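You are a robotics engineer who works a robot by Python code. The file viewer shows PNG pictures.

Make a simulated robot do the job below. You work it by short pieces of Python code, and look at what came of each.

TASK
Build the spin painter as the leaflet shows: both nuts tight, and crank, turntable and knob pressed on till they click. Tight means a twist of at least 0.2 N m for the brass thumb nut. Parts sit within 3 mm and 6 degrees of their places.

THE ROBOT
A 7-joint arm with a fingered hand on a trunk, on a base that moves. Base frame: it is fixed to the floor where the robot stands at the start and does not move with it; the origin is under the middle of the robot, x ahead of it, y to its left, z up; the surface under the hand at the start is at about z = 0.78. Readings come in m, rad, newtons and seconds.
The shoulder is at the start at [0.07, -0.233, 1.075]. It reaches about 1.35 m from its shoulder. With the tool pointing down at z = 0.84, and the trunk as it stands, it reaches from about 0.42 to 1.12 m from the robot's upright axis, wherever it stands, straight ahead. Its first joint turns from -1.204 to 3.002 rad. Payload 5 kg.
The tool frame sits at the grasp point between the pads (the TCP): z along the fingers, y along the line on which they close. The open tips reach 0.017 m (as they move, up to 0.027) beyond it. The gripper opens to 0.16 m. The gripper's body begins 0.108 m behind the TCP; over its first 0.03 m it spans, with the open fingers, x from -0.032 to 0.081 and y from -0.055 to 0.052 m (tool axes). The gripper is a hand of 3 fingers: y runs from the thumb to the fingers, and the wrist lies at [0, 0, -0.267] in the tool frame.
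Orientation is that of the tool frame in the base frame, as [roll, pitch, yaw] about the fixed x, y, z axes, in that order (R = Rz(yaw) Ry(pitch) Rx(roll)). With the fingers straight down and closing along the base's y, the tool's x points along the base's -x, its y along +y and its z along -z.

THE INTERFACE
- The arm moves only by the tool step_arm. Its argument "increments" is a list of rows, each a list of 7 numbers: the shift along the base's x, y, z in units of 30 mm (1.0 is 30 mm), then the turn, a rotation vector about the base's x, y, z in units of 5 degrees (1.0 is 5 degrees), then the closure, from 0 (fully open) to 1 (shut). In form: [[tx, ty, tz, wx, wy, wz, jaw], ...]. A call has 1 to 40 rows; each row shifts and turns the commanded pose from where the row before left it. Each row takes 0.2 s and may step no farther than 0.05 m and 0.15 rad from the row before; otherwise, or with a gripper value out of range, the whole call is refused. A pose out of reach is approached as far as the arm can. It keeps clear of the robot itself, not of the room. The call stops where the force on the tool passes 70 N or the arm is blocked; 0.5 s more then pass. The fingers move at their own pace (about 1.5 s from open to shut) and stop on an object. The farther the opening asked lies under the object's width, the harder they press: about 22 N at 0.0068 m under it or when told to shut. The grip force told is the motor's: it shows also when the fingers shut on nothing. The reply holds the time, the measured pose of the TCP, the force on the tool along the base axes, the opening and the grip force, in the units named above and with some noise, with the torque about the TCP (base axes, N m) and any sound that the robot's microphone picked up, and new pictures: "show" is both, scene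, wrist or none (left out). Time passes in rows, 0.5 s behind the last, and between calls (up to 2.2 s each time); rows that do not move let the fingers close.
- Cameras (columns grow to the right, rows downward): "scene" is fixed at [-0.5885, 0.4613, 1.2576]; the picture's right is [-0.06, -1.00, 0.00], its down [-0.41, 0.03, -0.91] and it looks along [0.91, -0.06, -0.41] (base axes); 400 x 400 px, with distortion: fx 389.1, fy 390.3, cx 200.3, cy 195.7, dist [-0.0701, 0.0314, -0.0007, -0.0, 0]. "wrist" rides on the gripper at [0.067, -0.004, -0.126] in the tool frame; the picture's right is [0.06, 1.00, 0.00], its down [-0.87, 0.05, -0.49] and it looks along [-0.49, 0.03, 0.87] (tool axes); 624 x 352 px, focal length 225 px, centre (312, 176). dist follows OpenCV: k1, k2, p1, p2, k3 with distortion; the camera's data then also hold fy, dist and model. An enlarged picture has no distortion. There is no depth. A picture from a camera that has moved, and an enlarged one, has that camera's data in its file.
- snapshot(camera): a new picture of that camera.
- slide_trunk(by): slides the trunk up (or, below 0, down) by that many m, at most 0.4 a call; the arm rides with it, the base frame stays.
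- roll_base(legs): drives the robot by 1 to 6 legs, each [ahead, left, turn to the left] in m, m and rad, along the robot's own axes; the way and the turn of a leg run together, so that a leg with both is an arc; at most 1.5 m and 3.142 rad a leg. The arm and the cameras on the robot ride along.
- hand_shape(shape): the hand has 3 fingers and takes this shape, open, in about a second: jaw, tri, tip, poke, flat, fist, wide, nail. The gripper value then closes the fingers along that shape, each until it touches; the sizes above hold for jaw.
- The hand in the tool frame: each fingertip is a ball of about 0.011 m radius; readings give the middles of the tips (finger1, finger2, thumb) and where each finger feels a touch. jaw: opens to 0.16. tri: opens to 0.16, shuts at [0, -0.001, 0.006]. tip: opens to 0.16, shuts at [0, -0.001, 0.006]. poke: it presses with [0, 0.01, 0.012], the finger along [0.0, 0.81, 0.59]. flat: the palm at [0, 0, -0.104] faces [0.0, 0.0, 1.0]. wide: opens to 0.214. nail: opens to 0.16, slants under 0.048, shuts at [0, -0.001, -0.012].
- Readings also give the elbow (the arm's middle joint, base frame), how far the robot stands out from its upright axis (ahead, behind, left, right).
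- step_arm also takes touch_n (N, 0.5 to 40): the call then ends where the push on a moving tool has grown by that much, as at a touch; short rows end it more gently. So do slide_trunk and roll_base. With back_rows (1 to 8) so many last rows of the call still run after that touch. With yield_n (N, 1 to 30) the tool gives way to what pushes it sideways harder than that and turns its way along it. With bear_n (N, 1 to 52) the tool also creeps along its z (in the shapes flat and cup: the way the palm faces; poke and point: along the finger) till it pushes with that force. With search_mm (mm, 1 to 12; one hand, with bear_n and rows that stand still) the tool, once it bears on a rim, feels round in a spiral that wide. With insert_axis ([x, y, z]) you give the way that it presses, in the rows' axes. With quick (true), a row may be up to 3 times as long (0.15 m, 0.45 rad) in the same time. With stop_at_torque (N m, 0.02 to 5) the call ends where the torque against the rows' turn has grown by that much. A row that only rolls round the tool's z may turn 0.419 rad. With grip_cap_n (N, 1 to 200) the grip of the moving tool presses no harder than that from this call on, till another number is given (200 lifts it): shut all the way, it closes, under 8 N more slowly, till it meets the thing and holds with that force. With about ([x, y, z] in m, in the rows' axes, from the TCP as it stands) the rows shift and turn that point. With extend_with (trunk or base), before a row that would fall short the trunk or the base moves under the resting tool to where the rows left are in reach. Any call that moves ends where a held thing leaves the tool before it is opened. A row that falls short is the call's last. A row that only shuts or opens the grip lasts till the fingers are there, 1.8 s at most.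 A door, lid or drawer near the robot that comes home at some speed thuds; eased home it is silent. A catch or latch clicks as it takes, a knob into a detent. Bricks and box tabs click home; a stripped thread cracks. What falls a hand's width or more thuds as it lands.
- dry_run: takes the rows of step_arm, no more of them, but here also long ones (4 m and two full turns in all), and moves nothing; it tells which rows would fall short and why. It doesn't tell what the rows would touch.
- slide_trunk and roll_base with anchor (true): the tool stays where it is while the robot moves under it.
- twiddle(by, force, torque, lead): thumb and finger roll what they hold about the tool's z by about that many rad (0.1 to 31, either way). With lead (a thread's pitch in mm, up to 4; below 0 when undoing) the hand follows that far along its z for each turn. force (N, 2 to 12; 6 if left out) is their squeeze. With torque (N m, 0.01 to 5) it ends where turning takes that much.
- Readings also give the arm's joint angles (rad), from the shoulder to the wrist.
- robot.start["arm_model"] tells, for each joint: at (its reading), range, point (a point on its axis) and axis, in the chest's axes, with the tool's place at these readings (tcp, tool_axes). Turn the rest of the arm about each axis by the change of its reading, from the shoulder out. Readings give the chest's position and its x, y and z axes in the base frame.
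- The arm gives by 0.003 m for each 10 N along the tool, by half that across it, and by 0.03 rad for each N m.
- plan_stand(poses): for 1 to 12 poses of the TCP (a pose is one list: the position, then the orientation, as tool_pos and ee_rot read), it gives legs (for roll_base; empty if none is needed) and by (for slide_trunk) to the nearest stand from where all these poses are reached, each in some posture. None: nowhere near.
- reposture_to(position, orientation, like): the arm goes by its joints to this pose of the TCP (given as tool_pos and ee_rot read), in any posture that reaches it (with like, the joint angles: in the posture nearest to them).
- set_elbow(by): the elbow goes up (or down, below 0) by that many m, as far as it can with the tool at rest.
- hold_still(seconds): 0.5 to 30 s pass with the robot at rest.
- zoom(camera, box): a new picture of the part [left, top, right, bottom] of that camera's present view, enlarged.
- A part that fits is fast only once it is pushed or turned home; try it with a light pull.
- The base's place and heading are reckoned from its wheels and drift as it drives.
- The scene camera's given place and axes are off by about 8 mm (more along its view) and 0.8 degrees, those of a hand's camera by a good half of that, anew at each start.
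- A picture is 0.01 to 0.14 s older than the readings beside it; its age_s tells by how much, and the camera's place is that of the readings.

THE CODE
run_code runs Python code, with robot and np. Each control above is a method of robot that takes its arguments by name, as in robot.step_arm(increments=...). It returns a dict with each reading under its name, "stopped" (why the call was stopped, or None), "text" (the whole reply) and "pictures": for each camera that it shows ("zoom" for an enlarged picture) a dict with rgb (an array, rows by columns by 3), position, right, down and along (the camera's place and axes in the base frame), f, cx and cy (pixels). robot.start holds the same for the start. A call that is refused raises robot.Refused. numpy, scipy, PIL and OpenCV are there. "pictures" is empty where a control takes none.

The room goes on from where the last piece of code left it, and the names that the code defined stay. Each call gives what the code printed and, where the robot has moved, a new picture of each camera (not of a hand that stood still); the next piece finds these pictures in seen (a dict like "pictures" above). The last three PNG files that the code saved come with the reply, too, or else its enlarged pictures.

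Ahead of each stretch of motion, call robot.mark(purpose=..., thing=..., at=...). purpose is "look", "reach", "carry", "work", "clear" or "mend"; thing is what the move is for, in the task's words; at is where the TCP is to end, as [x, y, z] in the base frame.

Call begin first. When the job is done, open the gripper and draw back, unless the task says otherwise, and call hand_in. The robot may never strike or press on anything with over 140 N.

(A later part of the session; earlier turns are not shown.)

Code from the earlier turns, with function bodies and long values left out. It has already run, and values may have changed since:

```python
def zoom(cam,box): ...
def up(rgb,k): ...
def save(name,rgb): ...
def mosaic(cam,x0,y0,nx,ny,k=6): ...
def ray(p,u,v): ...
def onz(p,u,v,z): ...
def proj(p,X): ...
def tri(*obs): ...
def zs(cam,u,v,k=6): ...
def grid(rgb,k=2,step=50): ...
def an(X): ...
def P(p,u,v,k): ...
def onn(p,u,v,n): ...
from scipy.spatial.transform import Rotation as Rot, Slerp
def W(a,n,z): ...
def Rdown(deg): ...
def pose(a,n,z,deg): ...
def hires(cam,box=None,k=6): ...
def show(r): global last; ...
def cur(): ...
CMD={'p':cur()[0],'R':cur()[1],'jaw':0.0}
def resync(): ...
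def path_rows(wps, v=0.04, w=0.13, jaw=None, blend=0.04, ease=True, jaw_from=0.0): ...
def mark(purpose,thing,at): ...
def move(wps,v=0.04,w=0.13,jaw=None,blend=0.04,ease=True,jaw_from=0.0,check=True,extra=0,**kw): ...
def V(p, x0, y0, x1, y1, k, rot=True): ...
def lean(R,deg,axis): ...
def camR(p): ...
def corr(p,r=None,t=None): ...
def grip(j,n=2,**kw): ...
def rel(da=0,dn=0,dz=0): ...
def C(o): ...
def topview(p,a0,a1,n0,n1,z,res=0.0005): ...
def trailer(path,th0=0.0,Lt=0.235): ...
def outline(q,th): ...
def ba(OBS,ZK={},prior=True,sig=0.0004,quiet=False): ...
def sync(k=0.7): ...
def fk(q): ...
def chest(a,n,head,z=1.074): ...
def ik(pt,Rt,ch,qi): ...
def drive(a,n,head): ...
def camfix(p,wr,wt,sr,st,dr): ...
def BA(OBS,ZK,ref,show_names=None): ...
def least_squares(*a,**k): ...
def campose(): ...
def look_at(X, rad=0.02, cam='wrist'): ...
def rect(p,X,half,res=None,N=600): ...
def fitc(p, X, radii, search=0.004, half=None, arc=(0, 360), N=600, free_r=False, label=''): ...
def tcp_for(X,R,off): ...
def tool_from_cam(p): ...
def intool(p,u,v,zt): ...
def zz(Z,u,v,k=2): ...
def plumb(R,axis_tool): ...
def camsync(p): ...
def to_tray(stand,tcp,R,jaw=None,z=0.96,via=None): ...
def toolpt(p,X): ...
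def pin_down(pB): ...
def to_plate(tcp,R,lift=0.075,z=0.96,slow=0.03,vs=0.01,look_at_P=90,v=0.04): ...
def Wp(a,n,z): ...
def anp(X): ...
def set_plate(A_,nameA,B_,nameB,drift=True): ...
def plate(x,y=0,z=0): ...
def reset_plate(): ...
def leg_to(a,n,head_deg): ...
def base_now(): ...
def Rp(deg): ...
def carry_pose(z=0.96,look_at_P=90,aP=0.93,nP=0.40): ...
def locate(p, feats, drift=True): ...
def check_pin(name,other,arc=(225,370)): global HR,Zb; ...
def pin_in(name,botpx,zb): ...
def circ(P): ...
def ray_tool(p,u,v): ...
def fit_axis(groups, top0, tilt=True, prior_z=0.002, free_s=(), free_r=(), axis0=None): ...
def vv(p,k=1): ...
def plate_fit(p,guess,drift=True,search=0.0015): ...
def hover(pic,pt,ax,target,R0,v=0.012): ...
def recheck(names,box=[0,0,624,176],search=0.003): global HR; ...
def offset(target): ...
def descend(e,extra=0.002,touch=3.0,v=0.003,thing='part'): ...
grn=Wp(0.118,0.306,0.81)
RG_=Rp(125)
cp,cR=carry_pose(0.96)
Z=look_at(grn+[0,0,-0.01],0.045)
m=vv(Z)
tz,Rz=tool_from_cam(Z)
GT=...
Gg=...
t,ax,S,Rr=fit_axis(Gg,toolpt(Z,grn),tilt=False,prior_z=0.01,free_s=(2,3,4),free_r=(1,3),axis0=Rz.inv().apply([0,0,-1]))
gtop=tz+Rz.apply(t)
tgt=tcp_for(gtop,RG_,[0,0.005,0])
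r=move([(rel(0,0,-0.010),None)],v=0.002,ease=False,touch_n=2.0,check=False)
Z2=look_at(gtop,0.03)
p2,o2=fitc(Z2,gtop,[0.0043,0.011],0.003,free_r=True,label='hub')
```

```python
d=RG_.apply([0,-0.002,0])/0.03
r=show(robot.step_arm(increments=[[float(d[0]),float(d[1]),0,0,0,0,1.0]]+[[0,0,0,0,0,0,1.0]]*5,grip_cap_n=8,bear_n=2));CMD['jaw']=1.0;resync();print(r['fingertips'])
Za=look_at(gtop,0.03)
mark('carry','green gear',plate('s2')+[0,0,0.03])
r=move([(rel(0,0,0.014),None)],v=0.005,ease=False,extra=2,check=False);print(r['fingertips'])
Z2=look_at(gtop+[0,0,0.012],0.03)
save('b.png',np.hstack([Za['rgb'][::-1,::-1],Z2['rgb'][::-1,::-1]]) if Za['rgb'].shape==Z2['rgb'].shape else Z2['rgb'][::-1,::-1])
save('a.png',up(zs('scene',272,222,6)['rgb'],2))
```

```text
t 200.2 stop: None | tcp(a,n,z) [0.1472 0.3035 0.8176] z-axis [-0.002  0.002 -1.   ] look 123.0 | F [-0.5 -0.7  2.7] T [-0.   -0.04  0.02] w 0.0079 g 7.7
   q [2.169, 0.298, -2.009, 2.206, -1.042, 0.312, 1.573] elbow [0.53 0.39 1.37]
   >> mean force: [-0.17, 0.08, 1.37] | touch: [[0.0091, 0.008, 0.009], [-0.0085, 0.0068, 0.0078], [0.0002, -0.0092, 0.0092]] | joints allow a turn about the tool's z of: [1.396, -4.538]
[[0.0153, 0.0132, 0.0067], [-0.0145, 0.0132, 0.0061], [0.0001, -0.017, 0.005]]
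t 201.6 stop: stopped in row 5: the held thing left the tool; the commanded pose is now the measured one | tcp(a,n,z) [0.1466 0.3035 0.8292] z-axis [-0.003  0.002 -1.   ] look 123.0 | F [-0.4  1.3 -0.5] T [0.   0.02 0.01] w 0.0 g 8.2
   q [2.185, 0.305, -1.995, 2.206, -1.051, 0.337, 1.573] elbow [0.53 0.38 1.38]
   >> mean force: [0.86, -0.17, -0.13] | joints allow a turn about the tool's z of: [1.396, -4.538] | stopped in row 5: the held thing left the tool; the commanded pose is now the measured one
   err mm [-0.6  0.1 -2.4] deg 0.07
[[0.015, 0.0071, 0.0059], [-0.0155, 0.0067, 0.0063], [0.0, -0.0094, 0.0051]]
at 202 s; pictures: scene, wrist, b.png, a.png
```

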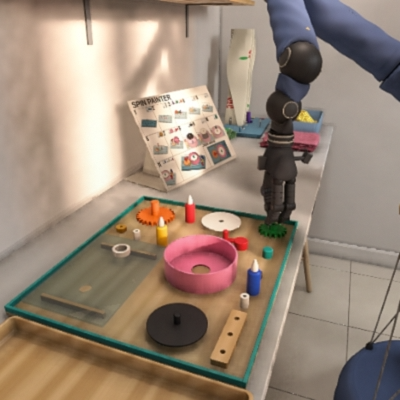

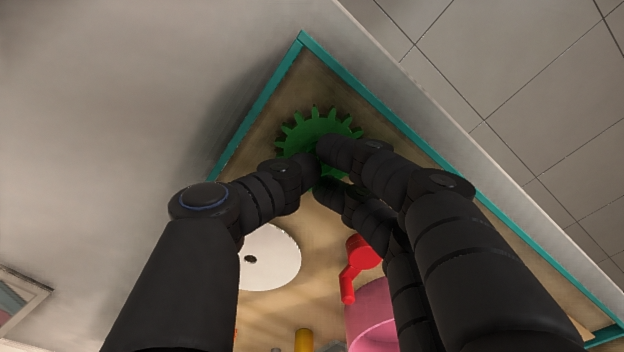

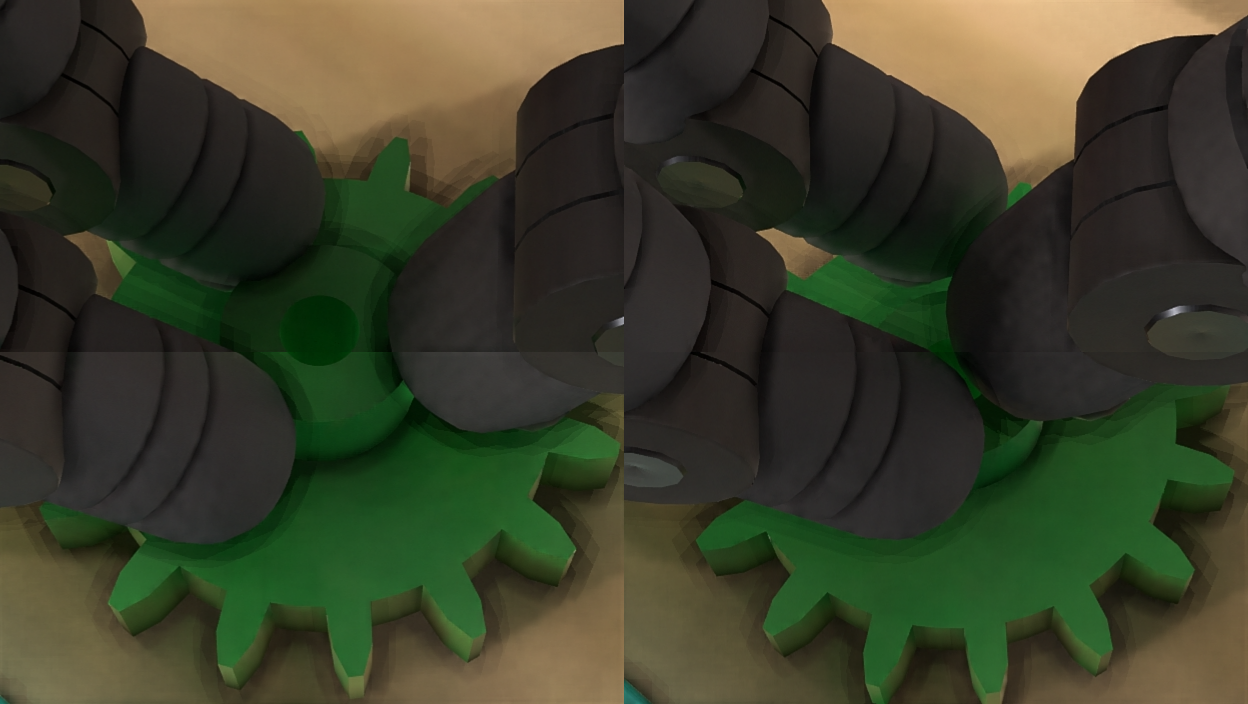

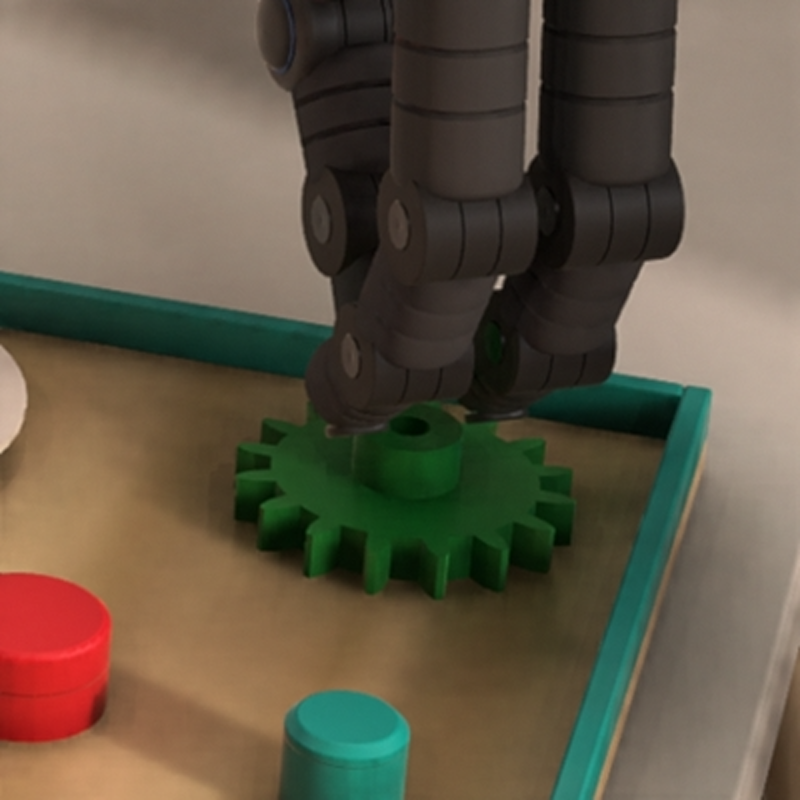

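```python
mark('mend','green gear',gtop+[0,0,0.0])
r=move([(rel(0,0,0.018),None)],v=0.01,ease=False,jaw=0.8,check=False)
r=show(robot.hand_shape(shape='nail'));CMD['jaw']=0;print(r['fingertips'])
r=move([(rel(0,0,-0.012),None)],v=0.002,ease=False,jaw=0.8,check=False,extra=3);print(r['fingertips'])
save('a.png',up(zs('scene',272,215,6)['rgb'],2))
Z2=hires('wrist',[208,100,416,217.33]);save('b.png',Z2['rgb'][::-1,::-1])
```

```text
t 202.5 stop: None | tcp(a,n,z) [0.1476 0.3029 0.848 ] z-axis [-0.003  0.003 -1.   ] look 123.0 | F [0.5 0.  0.3] T [ 0.01 -0.02  0.02] w 0.0309 g 0.0
   q [2.206, 0.314, -1.977, 2.204, -1.063, 0.367, 1.569] elbow [0.54 0.38 1.38]
   >> joints allow a turn about the tool's z of: [1.396, -4.538]
   err mm [ 1.  -0.7  0.8] deg 0.09
t 203.4 stop: None | tcp(a,n,z) [0.1474 0.3027 0.8478] z-axis [-0.002  0.002 -1.   ] look 123.0 | F [-0.6  0.2  0. ] T [ 0.    0.02 -0.01] w 0.1584 g 0.0
   q [2.206, 0.312, -1.977, 2.204, -1.063, 0.368, 1.571] elbow [0.54 0.38 1.39]
[[0.0148, 0.0878, 0.0074], [-0.0151, 0.0864, 0.0069], [-0.0002, -0.0902, 0.0063]]
t 205.7 stop: None | tcp(a,n,z) [0.1457 0.3024 0.837 ] z-axis [-0.002  0.002 -1.   ] look 123.0 | F [-0.6  0.2  1.2] T [-0.    0.03 -0.06] w 0.0304 g 0.1
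   q [2.187, 0.309, -1.983, 2.206, -1.061, 0.346, 1.573] elbow [0.53 0.38 1.37]
   >> mean force: [-0.23, 0.13, -0.12] | joints allow a turn about the tool's z of: [1.396, -4.538]
   err mm [-0.9 -1.2  1.8] deg 0.07
[[0.0153, 0.0266, -0.0118], [-0.0144, 0.0268, -0.011], [-0.0002, -0.0302, -0.0145]]
at 206 s; pictures: scene, wrist, a.png, b.png
```

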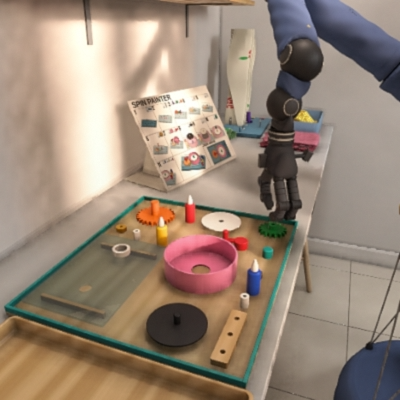

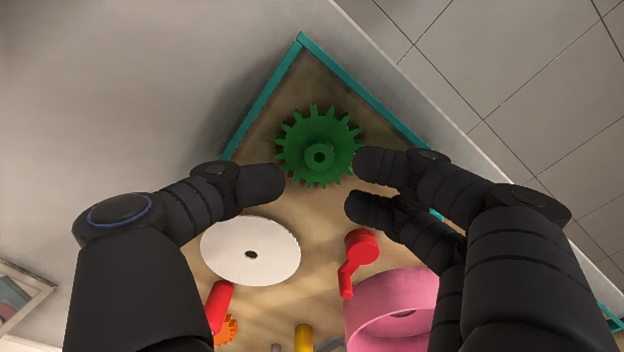

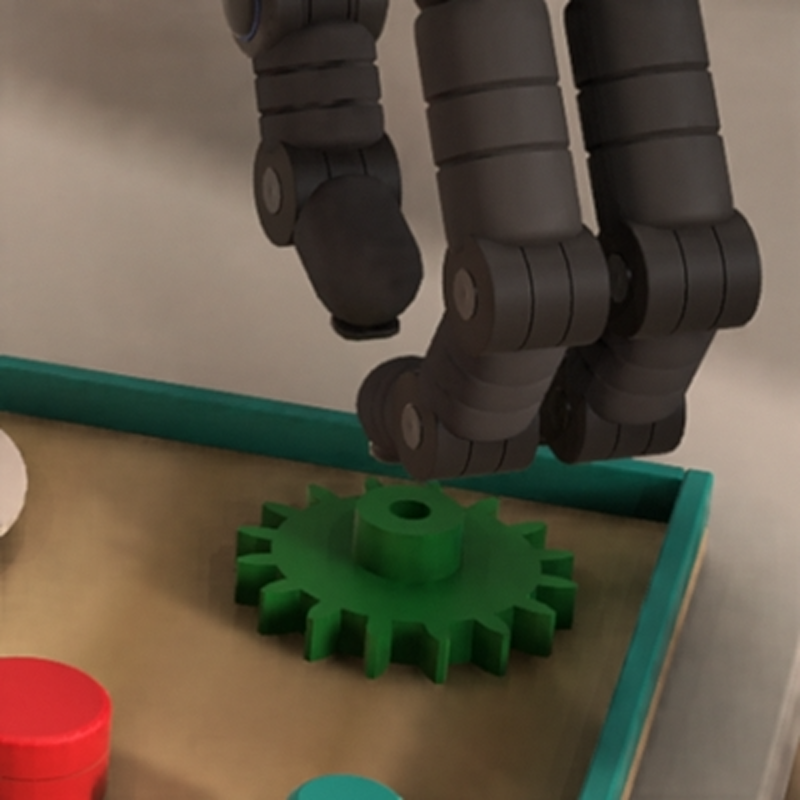

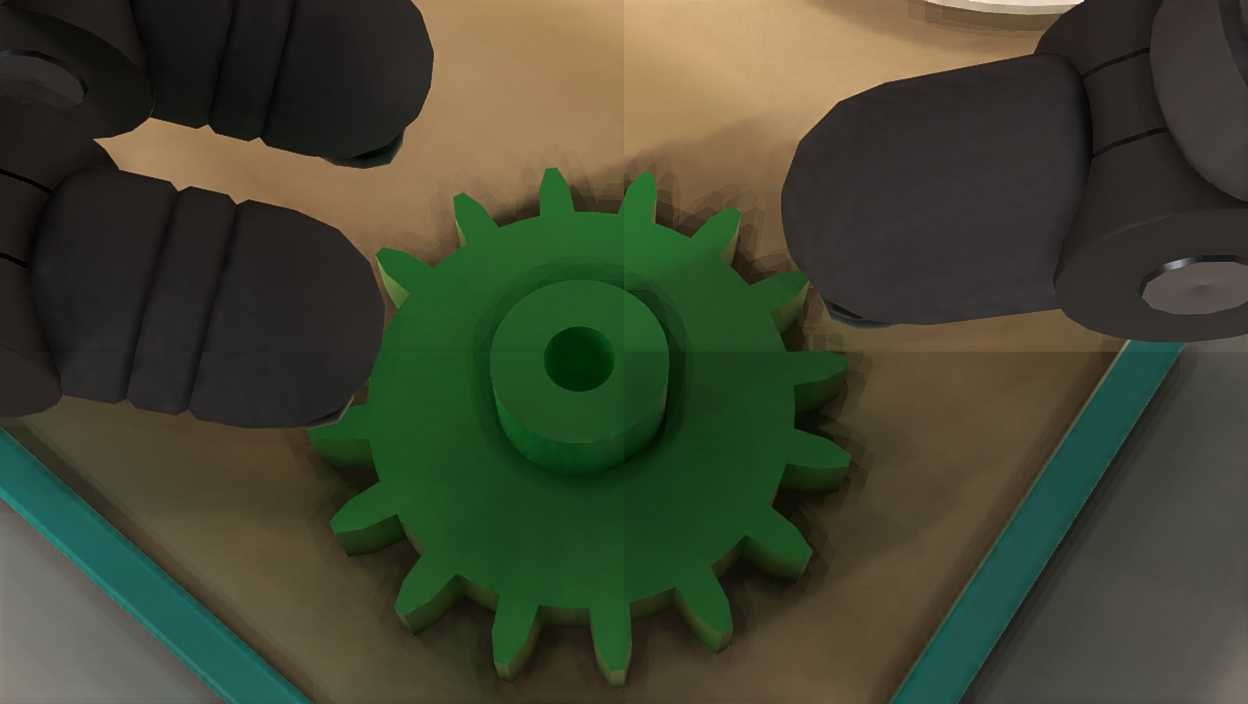

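```python
p2,o2=fitc(Z2,gtop,[0.0043,0.011],0.004,free_r=True,label='hub');gtop[:2]=p2[:2]
CMD['p'],CMD['R']=tool_from_cam(Z2)
tgt=tcp_for(gtop,RG_,[0,0.003,0]);tgt[2]=0.808
r=move([(tgt,RG_)],v=0.01,ease=False)
r=move([(rel(0,0,-0.014),None)],v=0.002,ease=False,touch_n=2.5,check=False);print(r['fingertips'])
r=show(robot.step_arm(increments=[[0,0,0,0,0,0,1.0]]*7,grip_cap_n=6,bear_n=3));CMD['jaw']=1.0;resync();print(r['fingertips'])
Za=hires('wrist',[266,130,370,247.33])
save('b.png',up(Za['rgb'][::-1,::-1],1.5))
save('a.png',up(zs('scene',272,222,6)['rgb'],2))
```

```text
fit hub [0.1451 0.3019 0.8086] off mm [1.8 0.4] score 0.89 r x0.997
t 206.8 stop: None | tcp(a,n,z) [0.1468 0.3037 0.8087] z-axis [-0.002  0.002 -1.   ] look 123.0 | F [0.  0.1 0.2] T [-0.01 -0.   -0.02] w 0.0334 g 0.0
   q [2.154, 0.298, -2.011, 2.206, -1.045, 0.298, 1.573] elbow [0.52 0.39 1.36]
   >> joints allow a turn about the tool's z of: [1.396, -4.538]
   err mm [-0.9  0.1  0.7] deg 0.21
t 209.0 stop: stopped in row 7: the force on the tool changed by as much as was asked; the commanded pose now lies on the row's line, as far along as the tool got | tcp(a,n,z) [0.1471 0.3045 0.7964] z-axis [-0.003  0.002 -1.   ] look 123.0 | F [ 0.3 -0.4  2.5] T [-0.01  0.07 -0.01] w 0.0323 g 0.2
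   q [2.135, 0.293, -2.018, 2.208, -1.042, 0.274, 1.573] elbow [0.52 0.39 1.35]
   >> touch: [[0.0184, 0.02, -0.0013], [-0.0118, 0.0202, -0.0009], -] | joints allow a turn about the tool's z of: [1.396, -4.538] | stopped in row 7: the force on the tool changed by as much as was asked; the commanded pose now lies on the row's line, as far along as the tool got
   err mm [-0.6  0.9  2.4] deg 0.23
[[0.0157, 0.0252, -0.0119], [-0.015, 0.0266, -0.0121], [0.0005, -0.0277, -0.0131]]
t 211.9 stop: None | tcp(a,n,z) [0.1466 0.3048 0.7966] z-axis [-0.004  0.002 -1.   ] look 123.0 | F [1.  0.5 3.3] T [0.02 0.04 0.02] w 0.0144 g 5.4
   q [2.133, 0.293, -2.018, 2.206, -1.044, 0.272, 1.571] elbow [0.52 0.4  1.35]
   >> mean force: [-0.11, -0.54, 2.71] | touch: [-, [-0.0121, 0.01, -0.0039], [-0.0002, -0.0095, -0.011]] | joints allow a turn about the tool's z of: [1.396, -4.538]
[[0.0151, 0.0197, -0.0134], [-0.0151, 0.0141, -0.0124], [0.0009, -0.0182, -0.0137]]
at 212 s; pictures: scene, wrist, b.png, a.png
```

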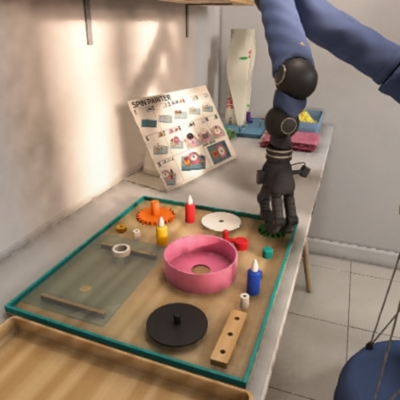

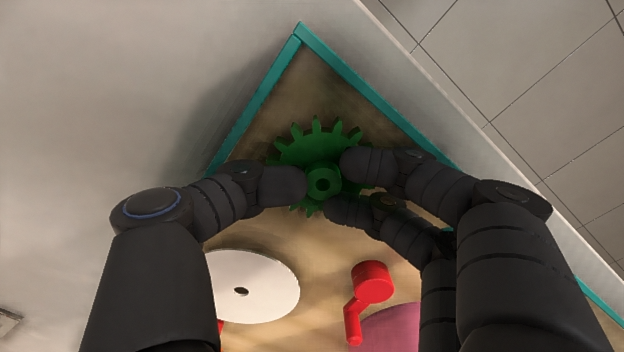

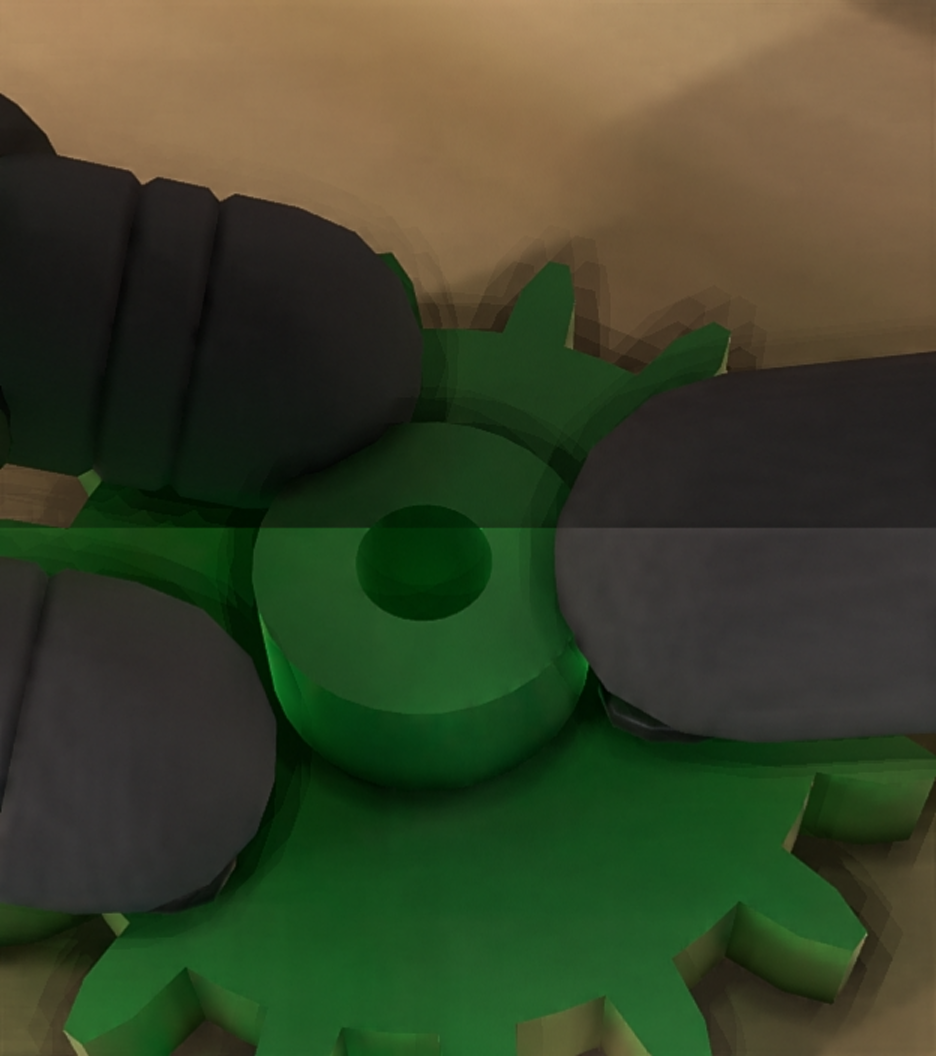

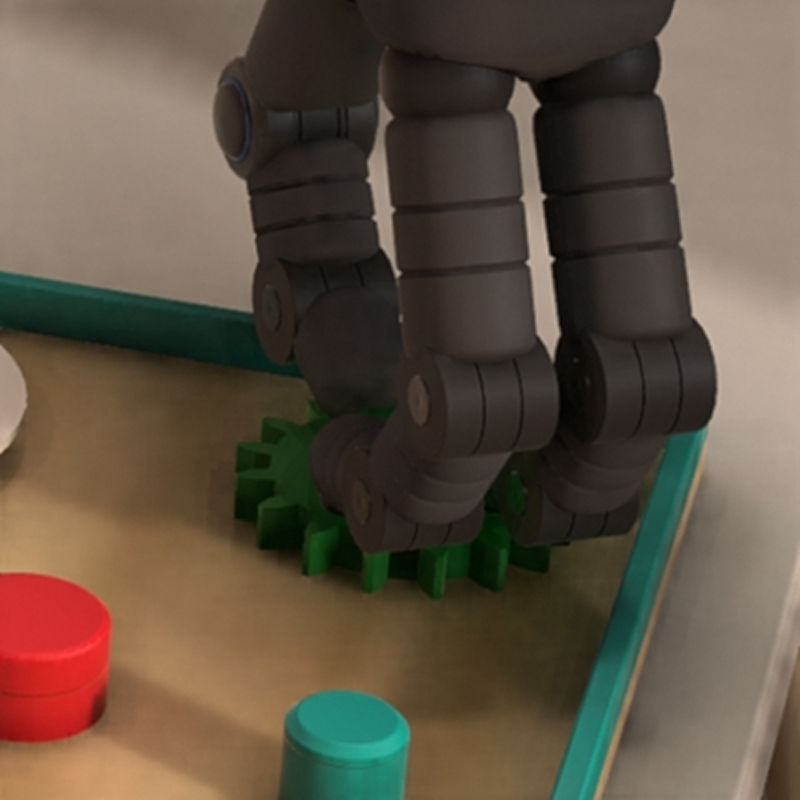

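```python
r=grip(1.0,4,grip_cap_n=8);print(r['fingertips'])
mark('carry','green gear',plate('s2')+[0,0,0.012])
r=move([(rel(0,0,0.012),None)],v=0.004,ease=False,extra=2,check=False);print(r['fingertips'])
Za=hires('wrist',[266,130,370,247.33])
save('b.png',up(Za['rgb'][::-1,::-1],1.5))
save('a.png',up(zs('scene',272,222,6)['rgb'],2))
```

```text
t 212.8 stop: None | tcp(a,n,z) [0.1465 0.3049 0.7969] z-axis [-0.005  0.001 -1.   ] look 122.9 | F [-0.   0.1  5.2] T [0.01 0.07 0.01] w 0.0126 g 7.6
   q [2.135, 0.295, -2.018, 2.206, -1.042, 0.272, 1.571] elbow [0.52 0.4  1.35]
   >> mean force: [0.38, 0.04, 4.0] | touch: [-, [-0.0116, 0.0082, -0.0029], [0.0001, -0.0084, -0.0109]] | joints allow a turn about the tool's z of: [1.396, -4.538]
[[0.0149, 0.0178, -0.0136], [-0.0151, 0.0141, -0.0124], [0.0009, -0.0182, -0.0137]]
t 215.1 stop: stopped in row 5: the held thing left the tool; the commanded pose is now the measured one | tcp(a,n,z) [0.1472 0.3035 0.8063] z-axis [-0.001  0.003 -1.   ] look 122.9 | F [-0.3 -0.1 -0.2] T [0.03 0.   0.02] w 0.0014 g 0.2
   q [2.147, 0.3, -2.005, 2.206, -1.052, 0.293, 1.571] elbow [0.52 0.39 1.36]
   >> mean force: [-0.12, 0.11, -0.02] | joints allow a turn about the tool's z of: [1.396, -4.538] | stopped in row 5: the held thing left the tool; the commanded pose is now the measured one
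   err mm [ 0.6 -1.4 -2.3] deg 0.14
[[0.0148, 0.0147, -0.0115], [-0.0145, 0.0069, -0.012], [0.0001, -0.0122, -0.0123]]
at 215 s; pictures: scene, wrist, b.png, a.png
```

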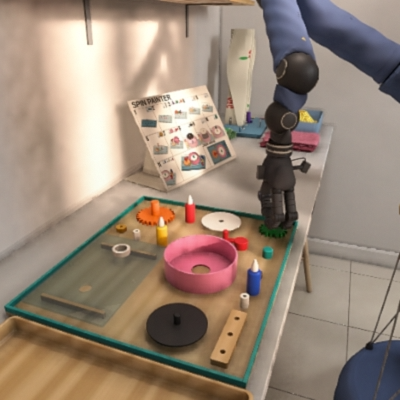

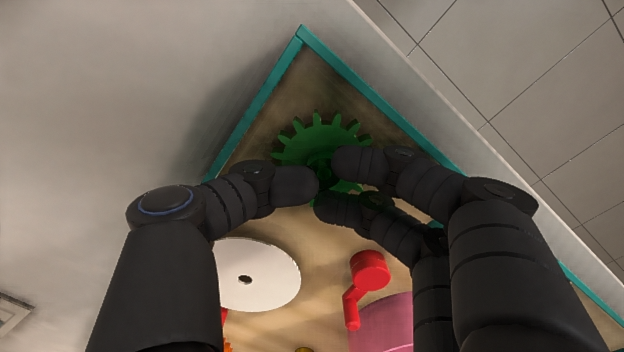

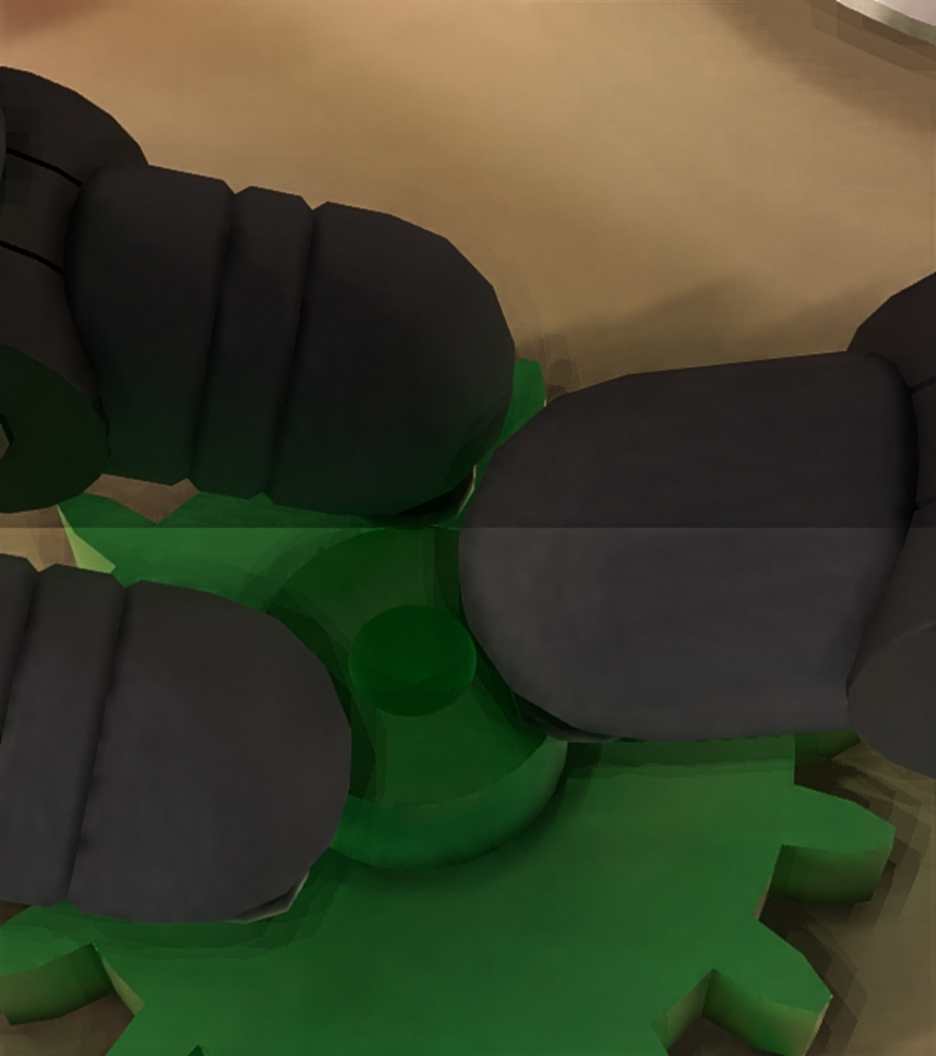

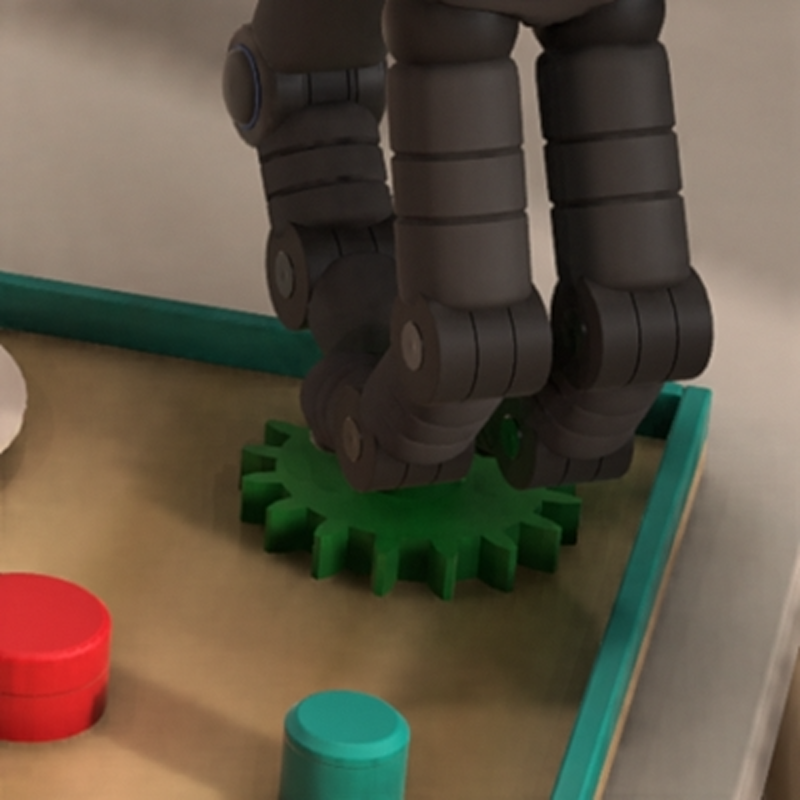

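```python
mark('mend','green gear',gtop+[0,0,-0.012])
RG2=Rp(70)*Rot.from_euler('x',np.radians(-2.5))
tgt=tcp_for(gtop+W(0,-0.002,0),RG2,[0,0.003,0]);tgt[2]=0.816
r=move([(rel(0,0,0.01),None),(tgt,RG2)],v=0.01,w=0.14,jaw=0.8,blend=0,ease=False,extra=1)
Z2=hires('wrist',[208,115,416,232.33]);save('b.png',Z2['rgb'][::-1,::-1])
p2,o2=fitc(Z2,gtop,[0.0043,0.011],0.006,free_r=True,label='hub');gtop[:2]=p2[:2]
CMD['p'],CMD['R']=tool_from_cam(Z2)
tgt=tcp_for(gtop,RG2,[0,0.002,-0.011]);tgt[2]=0.802
r=move([(tgt,RG2)],v=0.007,ease=False,check=False)
r=move([(rel(0,0,-0.009),None)],v=0.002,ease=False,touch_n=3,check=False);print(r['fingertips'])
Za=hires('wrist',[266,130,370,247.33]);save('c.png',up(Za['rgb'][::-1,::-1],1.5))
save('a.png',up(zs('scene',272,222,6)['rgb'],2))
```

```text
t 217.3 stop: None | tcp(a,n,z) [0.1471 0.3007 0.8159] z-axis [-0.037  0.013 -0.999] look 68.0 | F [ 0.3 -0.1 -0.4] T [-0.02 -0.01  0.  ] w 0.0303 g 0.1
   q [2.121, 0.339, -1.944, 2.232, -1.093, 0.265, 2.538] elbow [0.54 0.4  1.35]
   >> joints allow a turn about the tool's z of: [0.524, -5.585]
   err mm [-0.8  1.8 -0.1] deg 0.31
  fit hub [0.1452 0.3024 0.8086] off mm [0.1 0.4] score 0.89 r x0.995
t 218.1 stop: None | tcp(a,n,z) [0.1445 0.3007 0.8036] z-axis [-0.039  0.019 -0.999] look 68.0 | F [ 0.3 -0.7 -0.2] T [ 0.01 -0.02  0.01] w 0.0303 g 0.1
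   q [2.1, 0.332, -1.953, 2.232, -1.089, 0.232, 2.539] elbow [0.54 0.41 1.33]
   >> joints allow a turn about the tool's z of: [0.524, -5.585]
   err mm [-2.1 -1.1  1.6] deg 0.25
t 219.6 stop: stopped in row 5: the force on the tool changed by as much as was asked; the commanded pose now lies on the row's line, as far along as the tool got | tcp(a,n,z) [0.1446 0.2995 0.7973] z-axis [-0.039  0.021 -0.999] look 68.0 | F [ 0.3 -0.1 -0.7] T [ 0.03 -0.01 -0.01] w 0.0317 g 0.1
   q [2.089, 0.328, -1.955, 2.231, -1.091, 0.223, 2.539] elbow [0.54 0.41 1.33]
   >> joints allow a turn about the tool's z of: [0.524, -5.585] | stopped in row 5: the force on the tool changed by as much as was asked; the commanded pose now lies on the row's line, as far along as the tool got
   err mm [-2.  -2.3  4.3] deg 0.34
[[0.016, 0.0259, -0.0123], [-0.0148, 0.0265, -0.0116], [0.0003, -0.0275, -0.0142]]
at 220 s; pictures: scene, wrist, b.png, c.png, a.png
```

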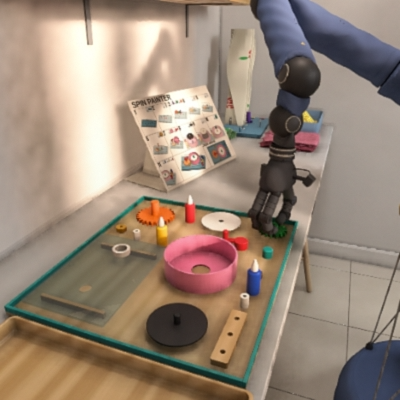

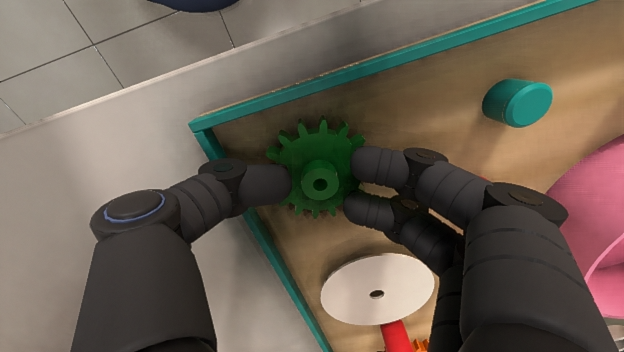

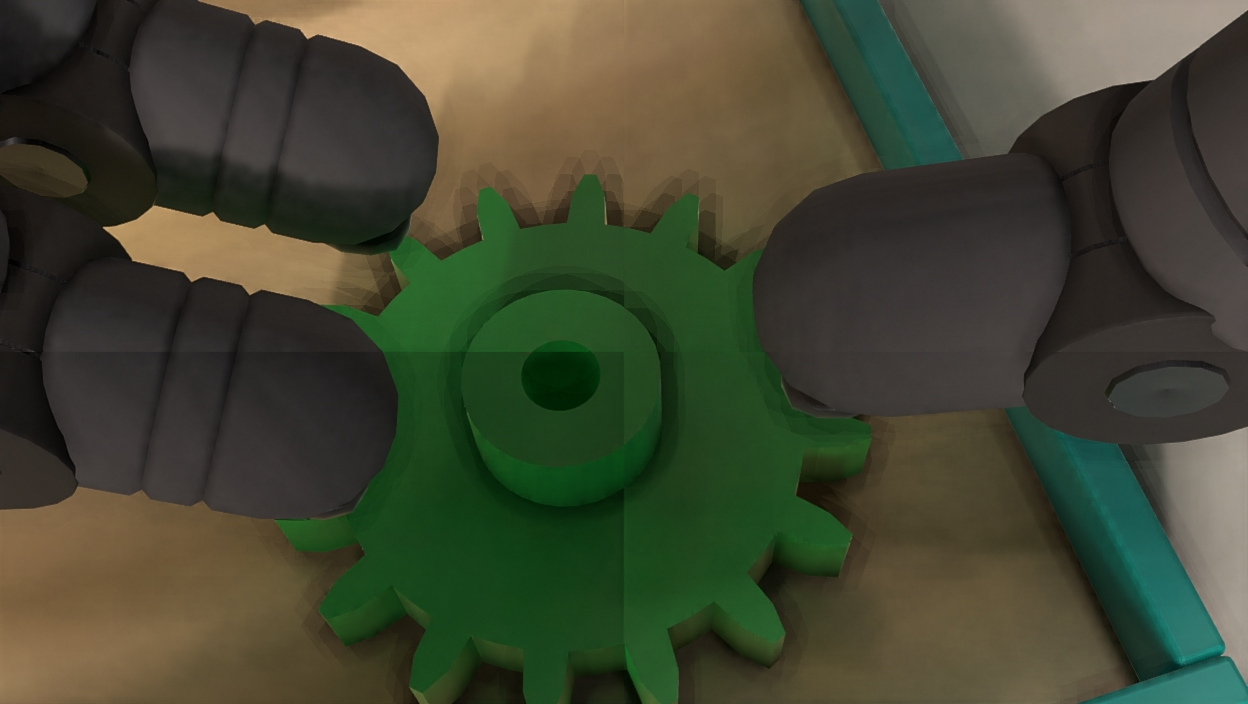

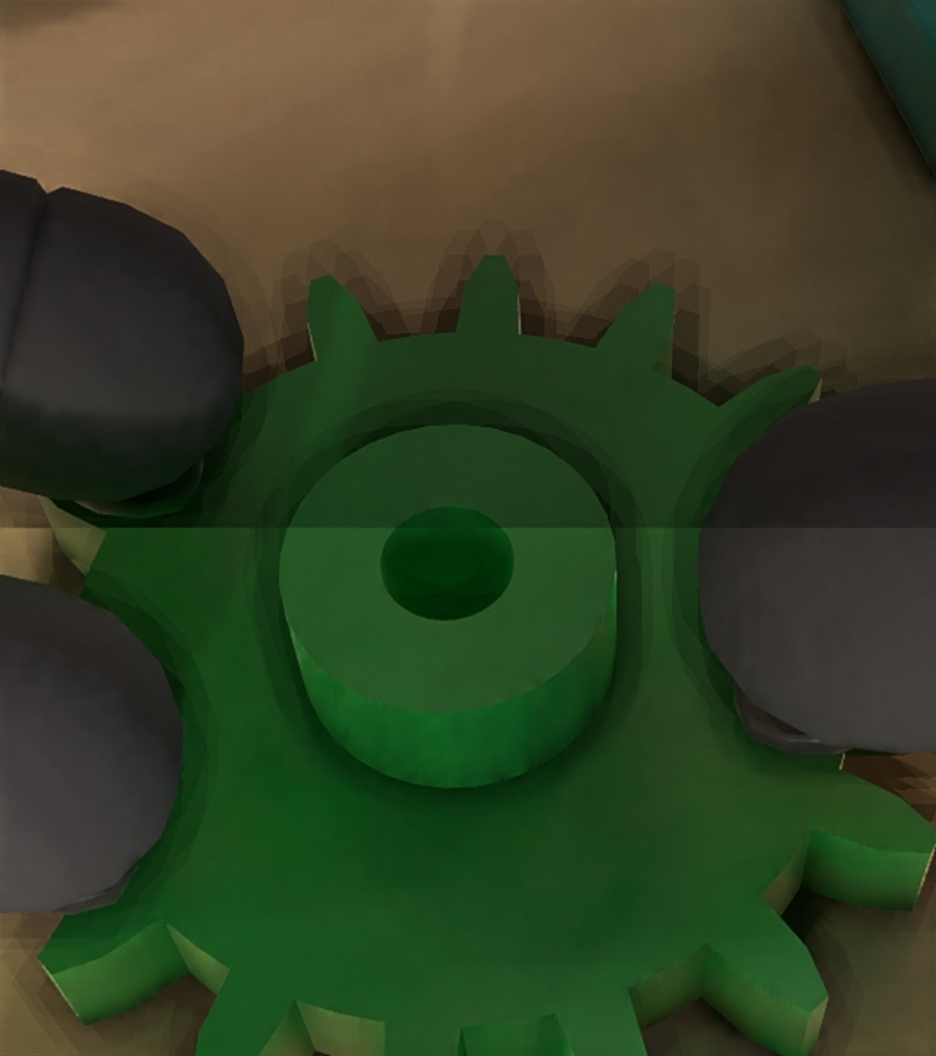

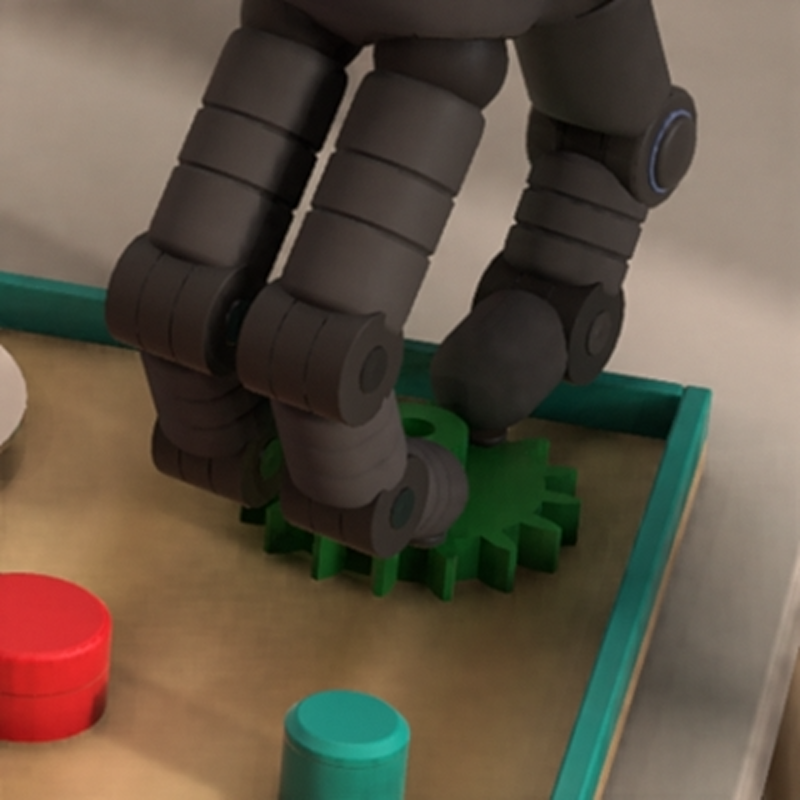

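```python
r=grip(0.85,2);print(r['fingertips'])
r=show(robot.step_arm(increments=[[0,0,0,0,0,0,0.85]]*3+[[0,0,0,0,0,0,1.0]]*7,grip_cap_n=6,bear_n=4));CMD['jaw']=1.0;resync();print(r['fingertips'])
Za=hires('wrist',[266,130,370,247.33]);save('c.png',up(Za['rgb'][::-1,::-1],1.5))
save('a.png',up(zs('scene',272,222,6)['rgb'],2))
```

```text
t 221.0 stop: None | tcp(a,n,z) [0.1446 0.2994 0.7974] z-axis [-0.043  0.022 -0.999] look 68.0 | F [ 0.3 -0.3  0.4] T [0.02 0.02 0.03] w 0.0247 g 0.1
   q [2.089, 0.328, -1.955, 2.232, -1.091, 0.222, 2.539] elbow [0.54 0.41 1.33]
   >> mean force: [0.26, 0.12, 0.16] | joints allow a turn about the tool's z of: [0.524, -5.585]
[[0.0147, 0.0219, -0.0121], [-0.0152, 0.022, -0.012], [-0.0002, -0.0233, -0.0142]]
t 223.7 stop: None | tcp(a,n,z) [0.1451 0.3002 0.7954] z-axis [-0.043  0.02  -0.999] look 68.1 | F [0.8 0.4 6.3] T [-0.07 -0.04 -0.03] w 0.0117 g 6.1
   q [2.087, 0.328, -1.957, 2.231, -1.091, 0.22, 2.538] elbow [0.54 0.41 1.33]
   >> mean force: [-0.07, 0.0, 2.97] | touch: [[0.0081, 0.0078, -0.0099], [-0.0096, 0.0094, -0.007], [0.0007, -0.0136, -0.0071]] | joints allow a turn about the tool's z of: [0.524, -5.585]
[[0.0149, 0.0141, -0.012], [-0.0151, 0.0156, -0.0123], [-0.0001, -0.018, -0.0138]]
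at 224 s; pictures: scene, wrist, c.png, a.png
```

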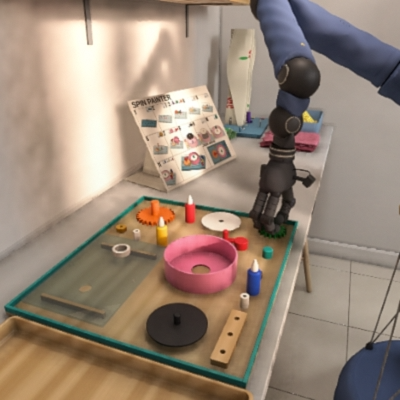

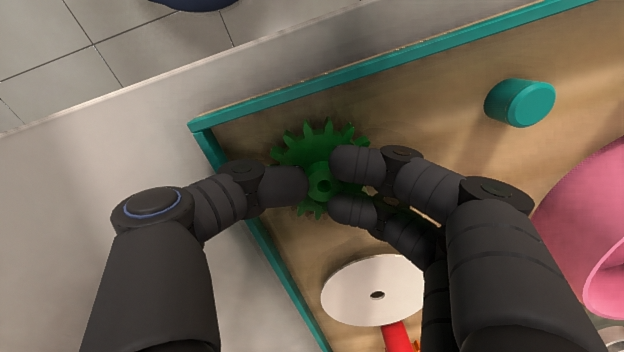

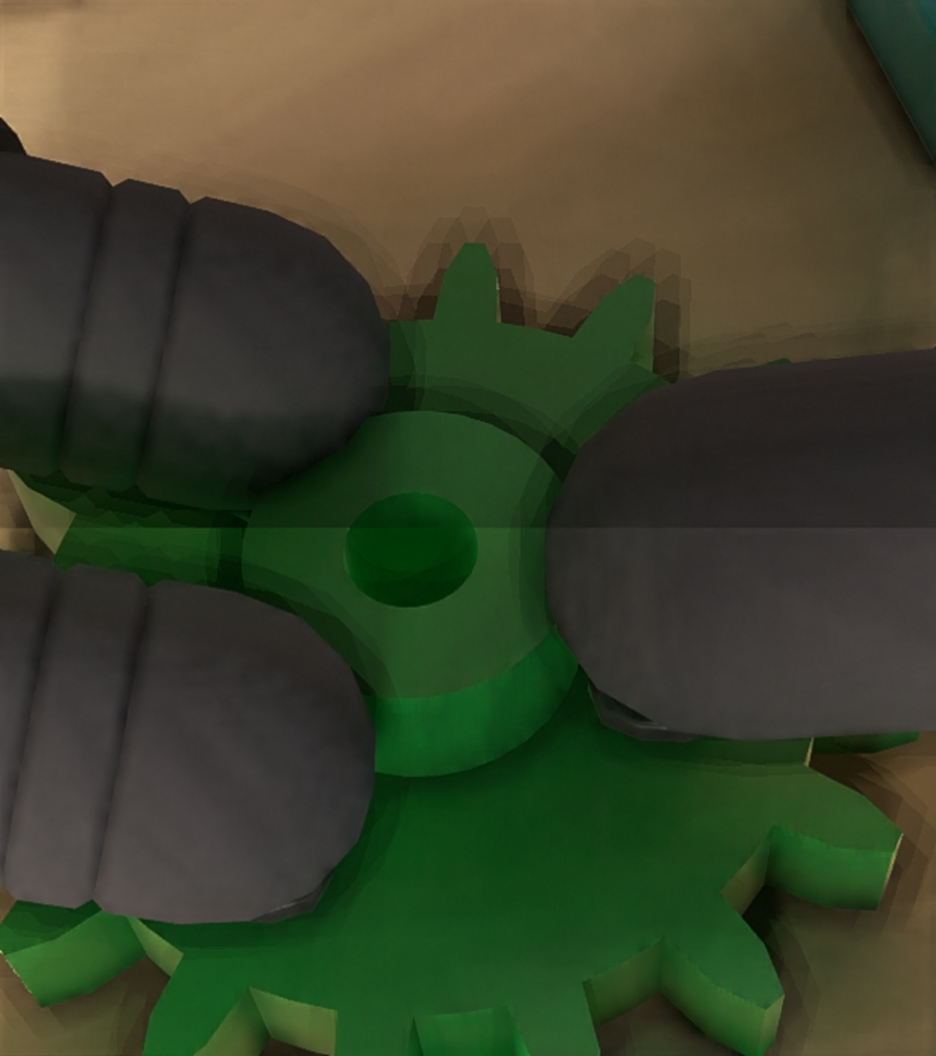

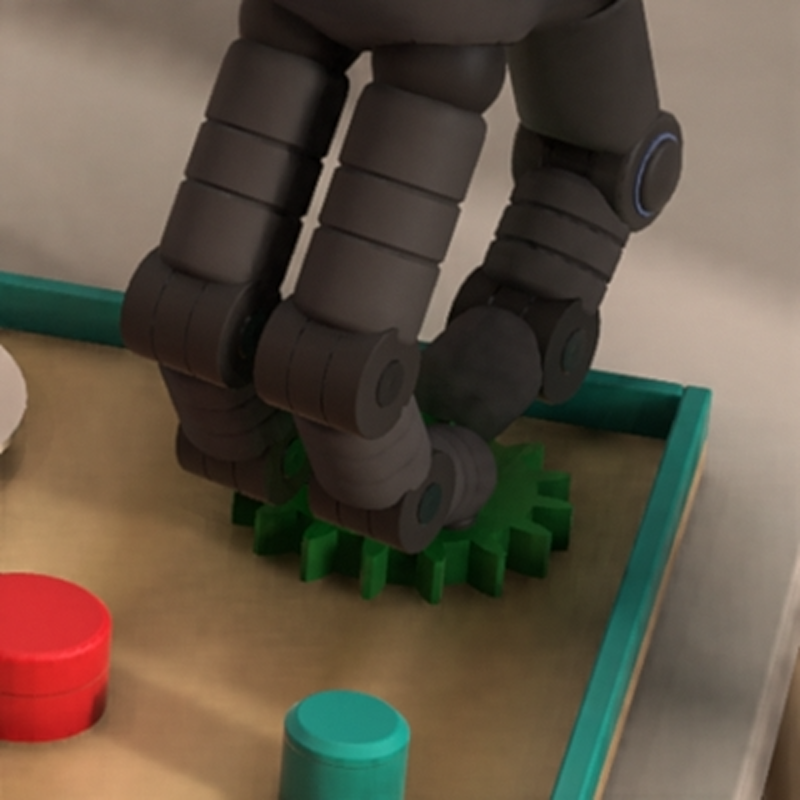

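```python
print(CMD)
s=robot.snapshot(camera='wrist')
print(s.keys())
print(s['text'])
```

```text
{'p': array([0.2565, 0.213 , 0.7954]), 'R': Rotation.from_matrix(array([[-0.7237, -0.6894, -0.0307],
                            [-0.6901,  0.7228,  0.0365],
                            [-0.003 ,  0.0476, -0.9989]])), 'jaw': 1.0}
dict_keys(['stopped', 'text', 'taken', 'pictures'])
taken
at 224 s; pictures: none, as the robot has not moved
```

```python
G0=hires('wrist',[156,0,468,176]); print(G0['rgb'].shape); save('a.png',G0['rgb'][::-1,::-1])
```

```text
(1056, 1872, 3)
at 224 s; pictures: a.png
```

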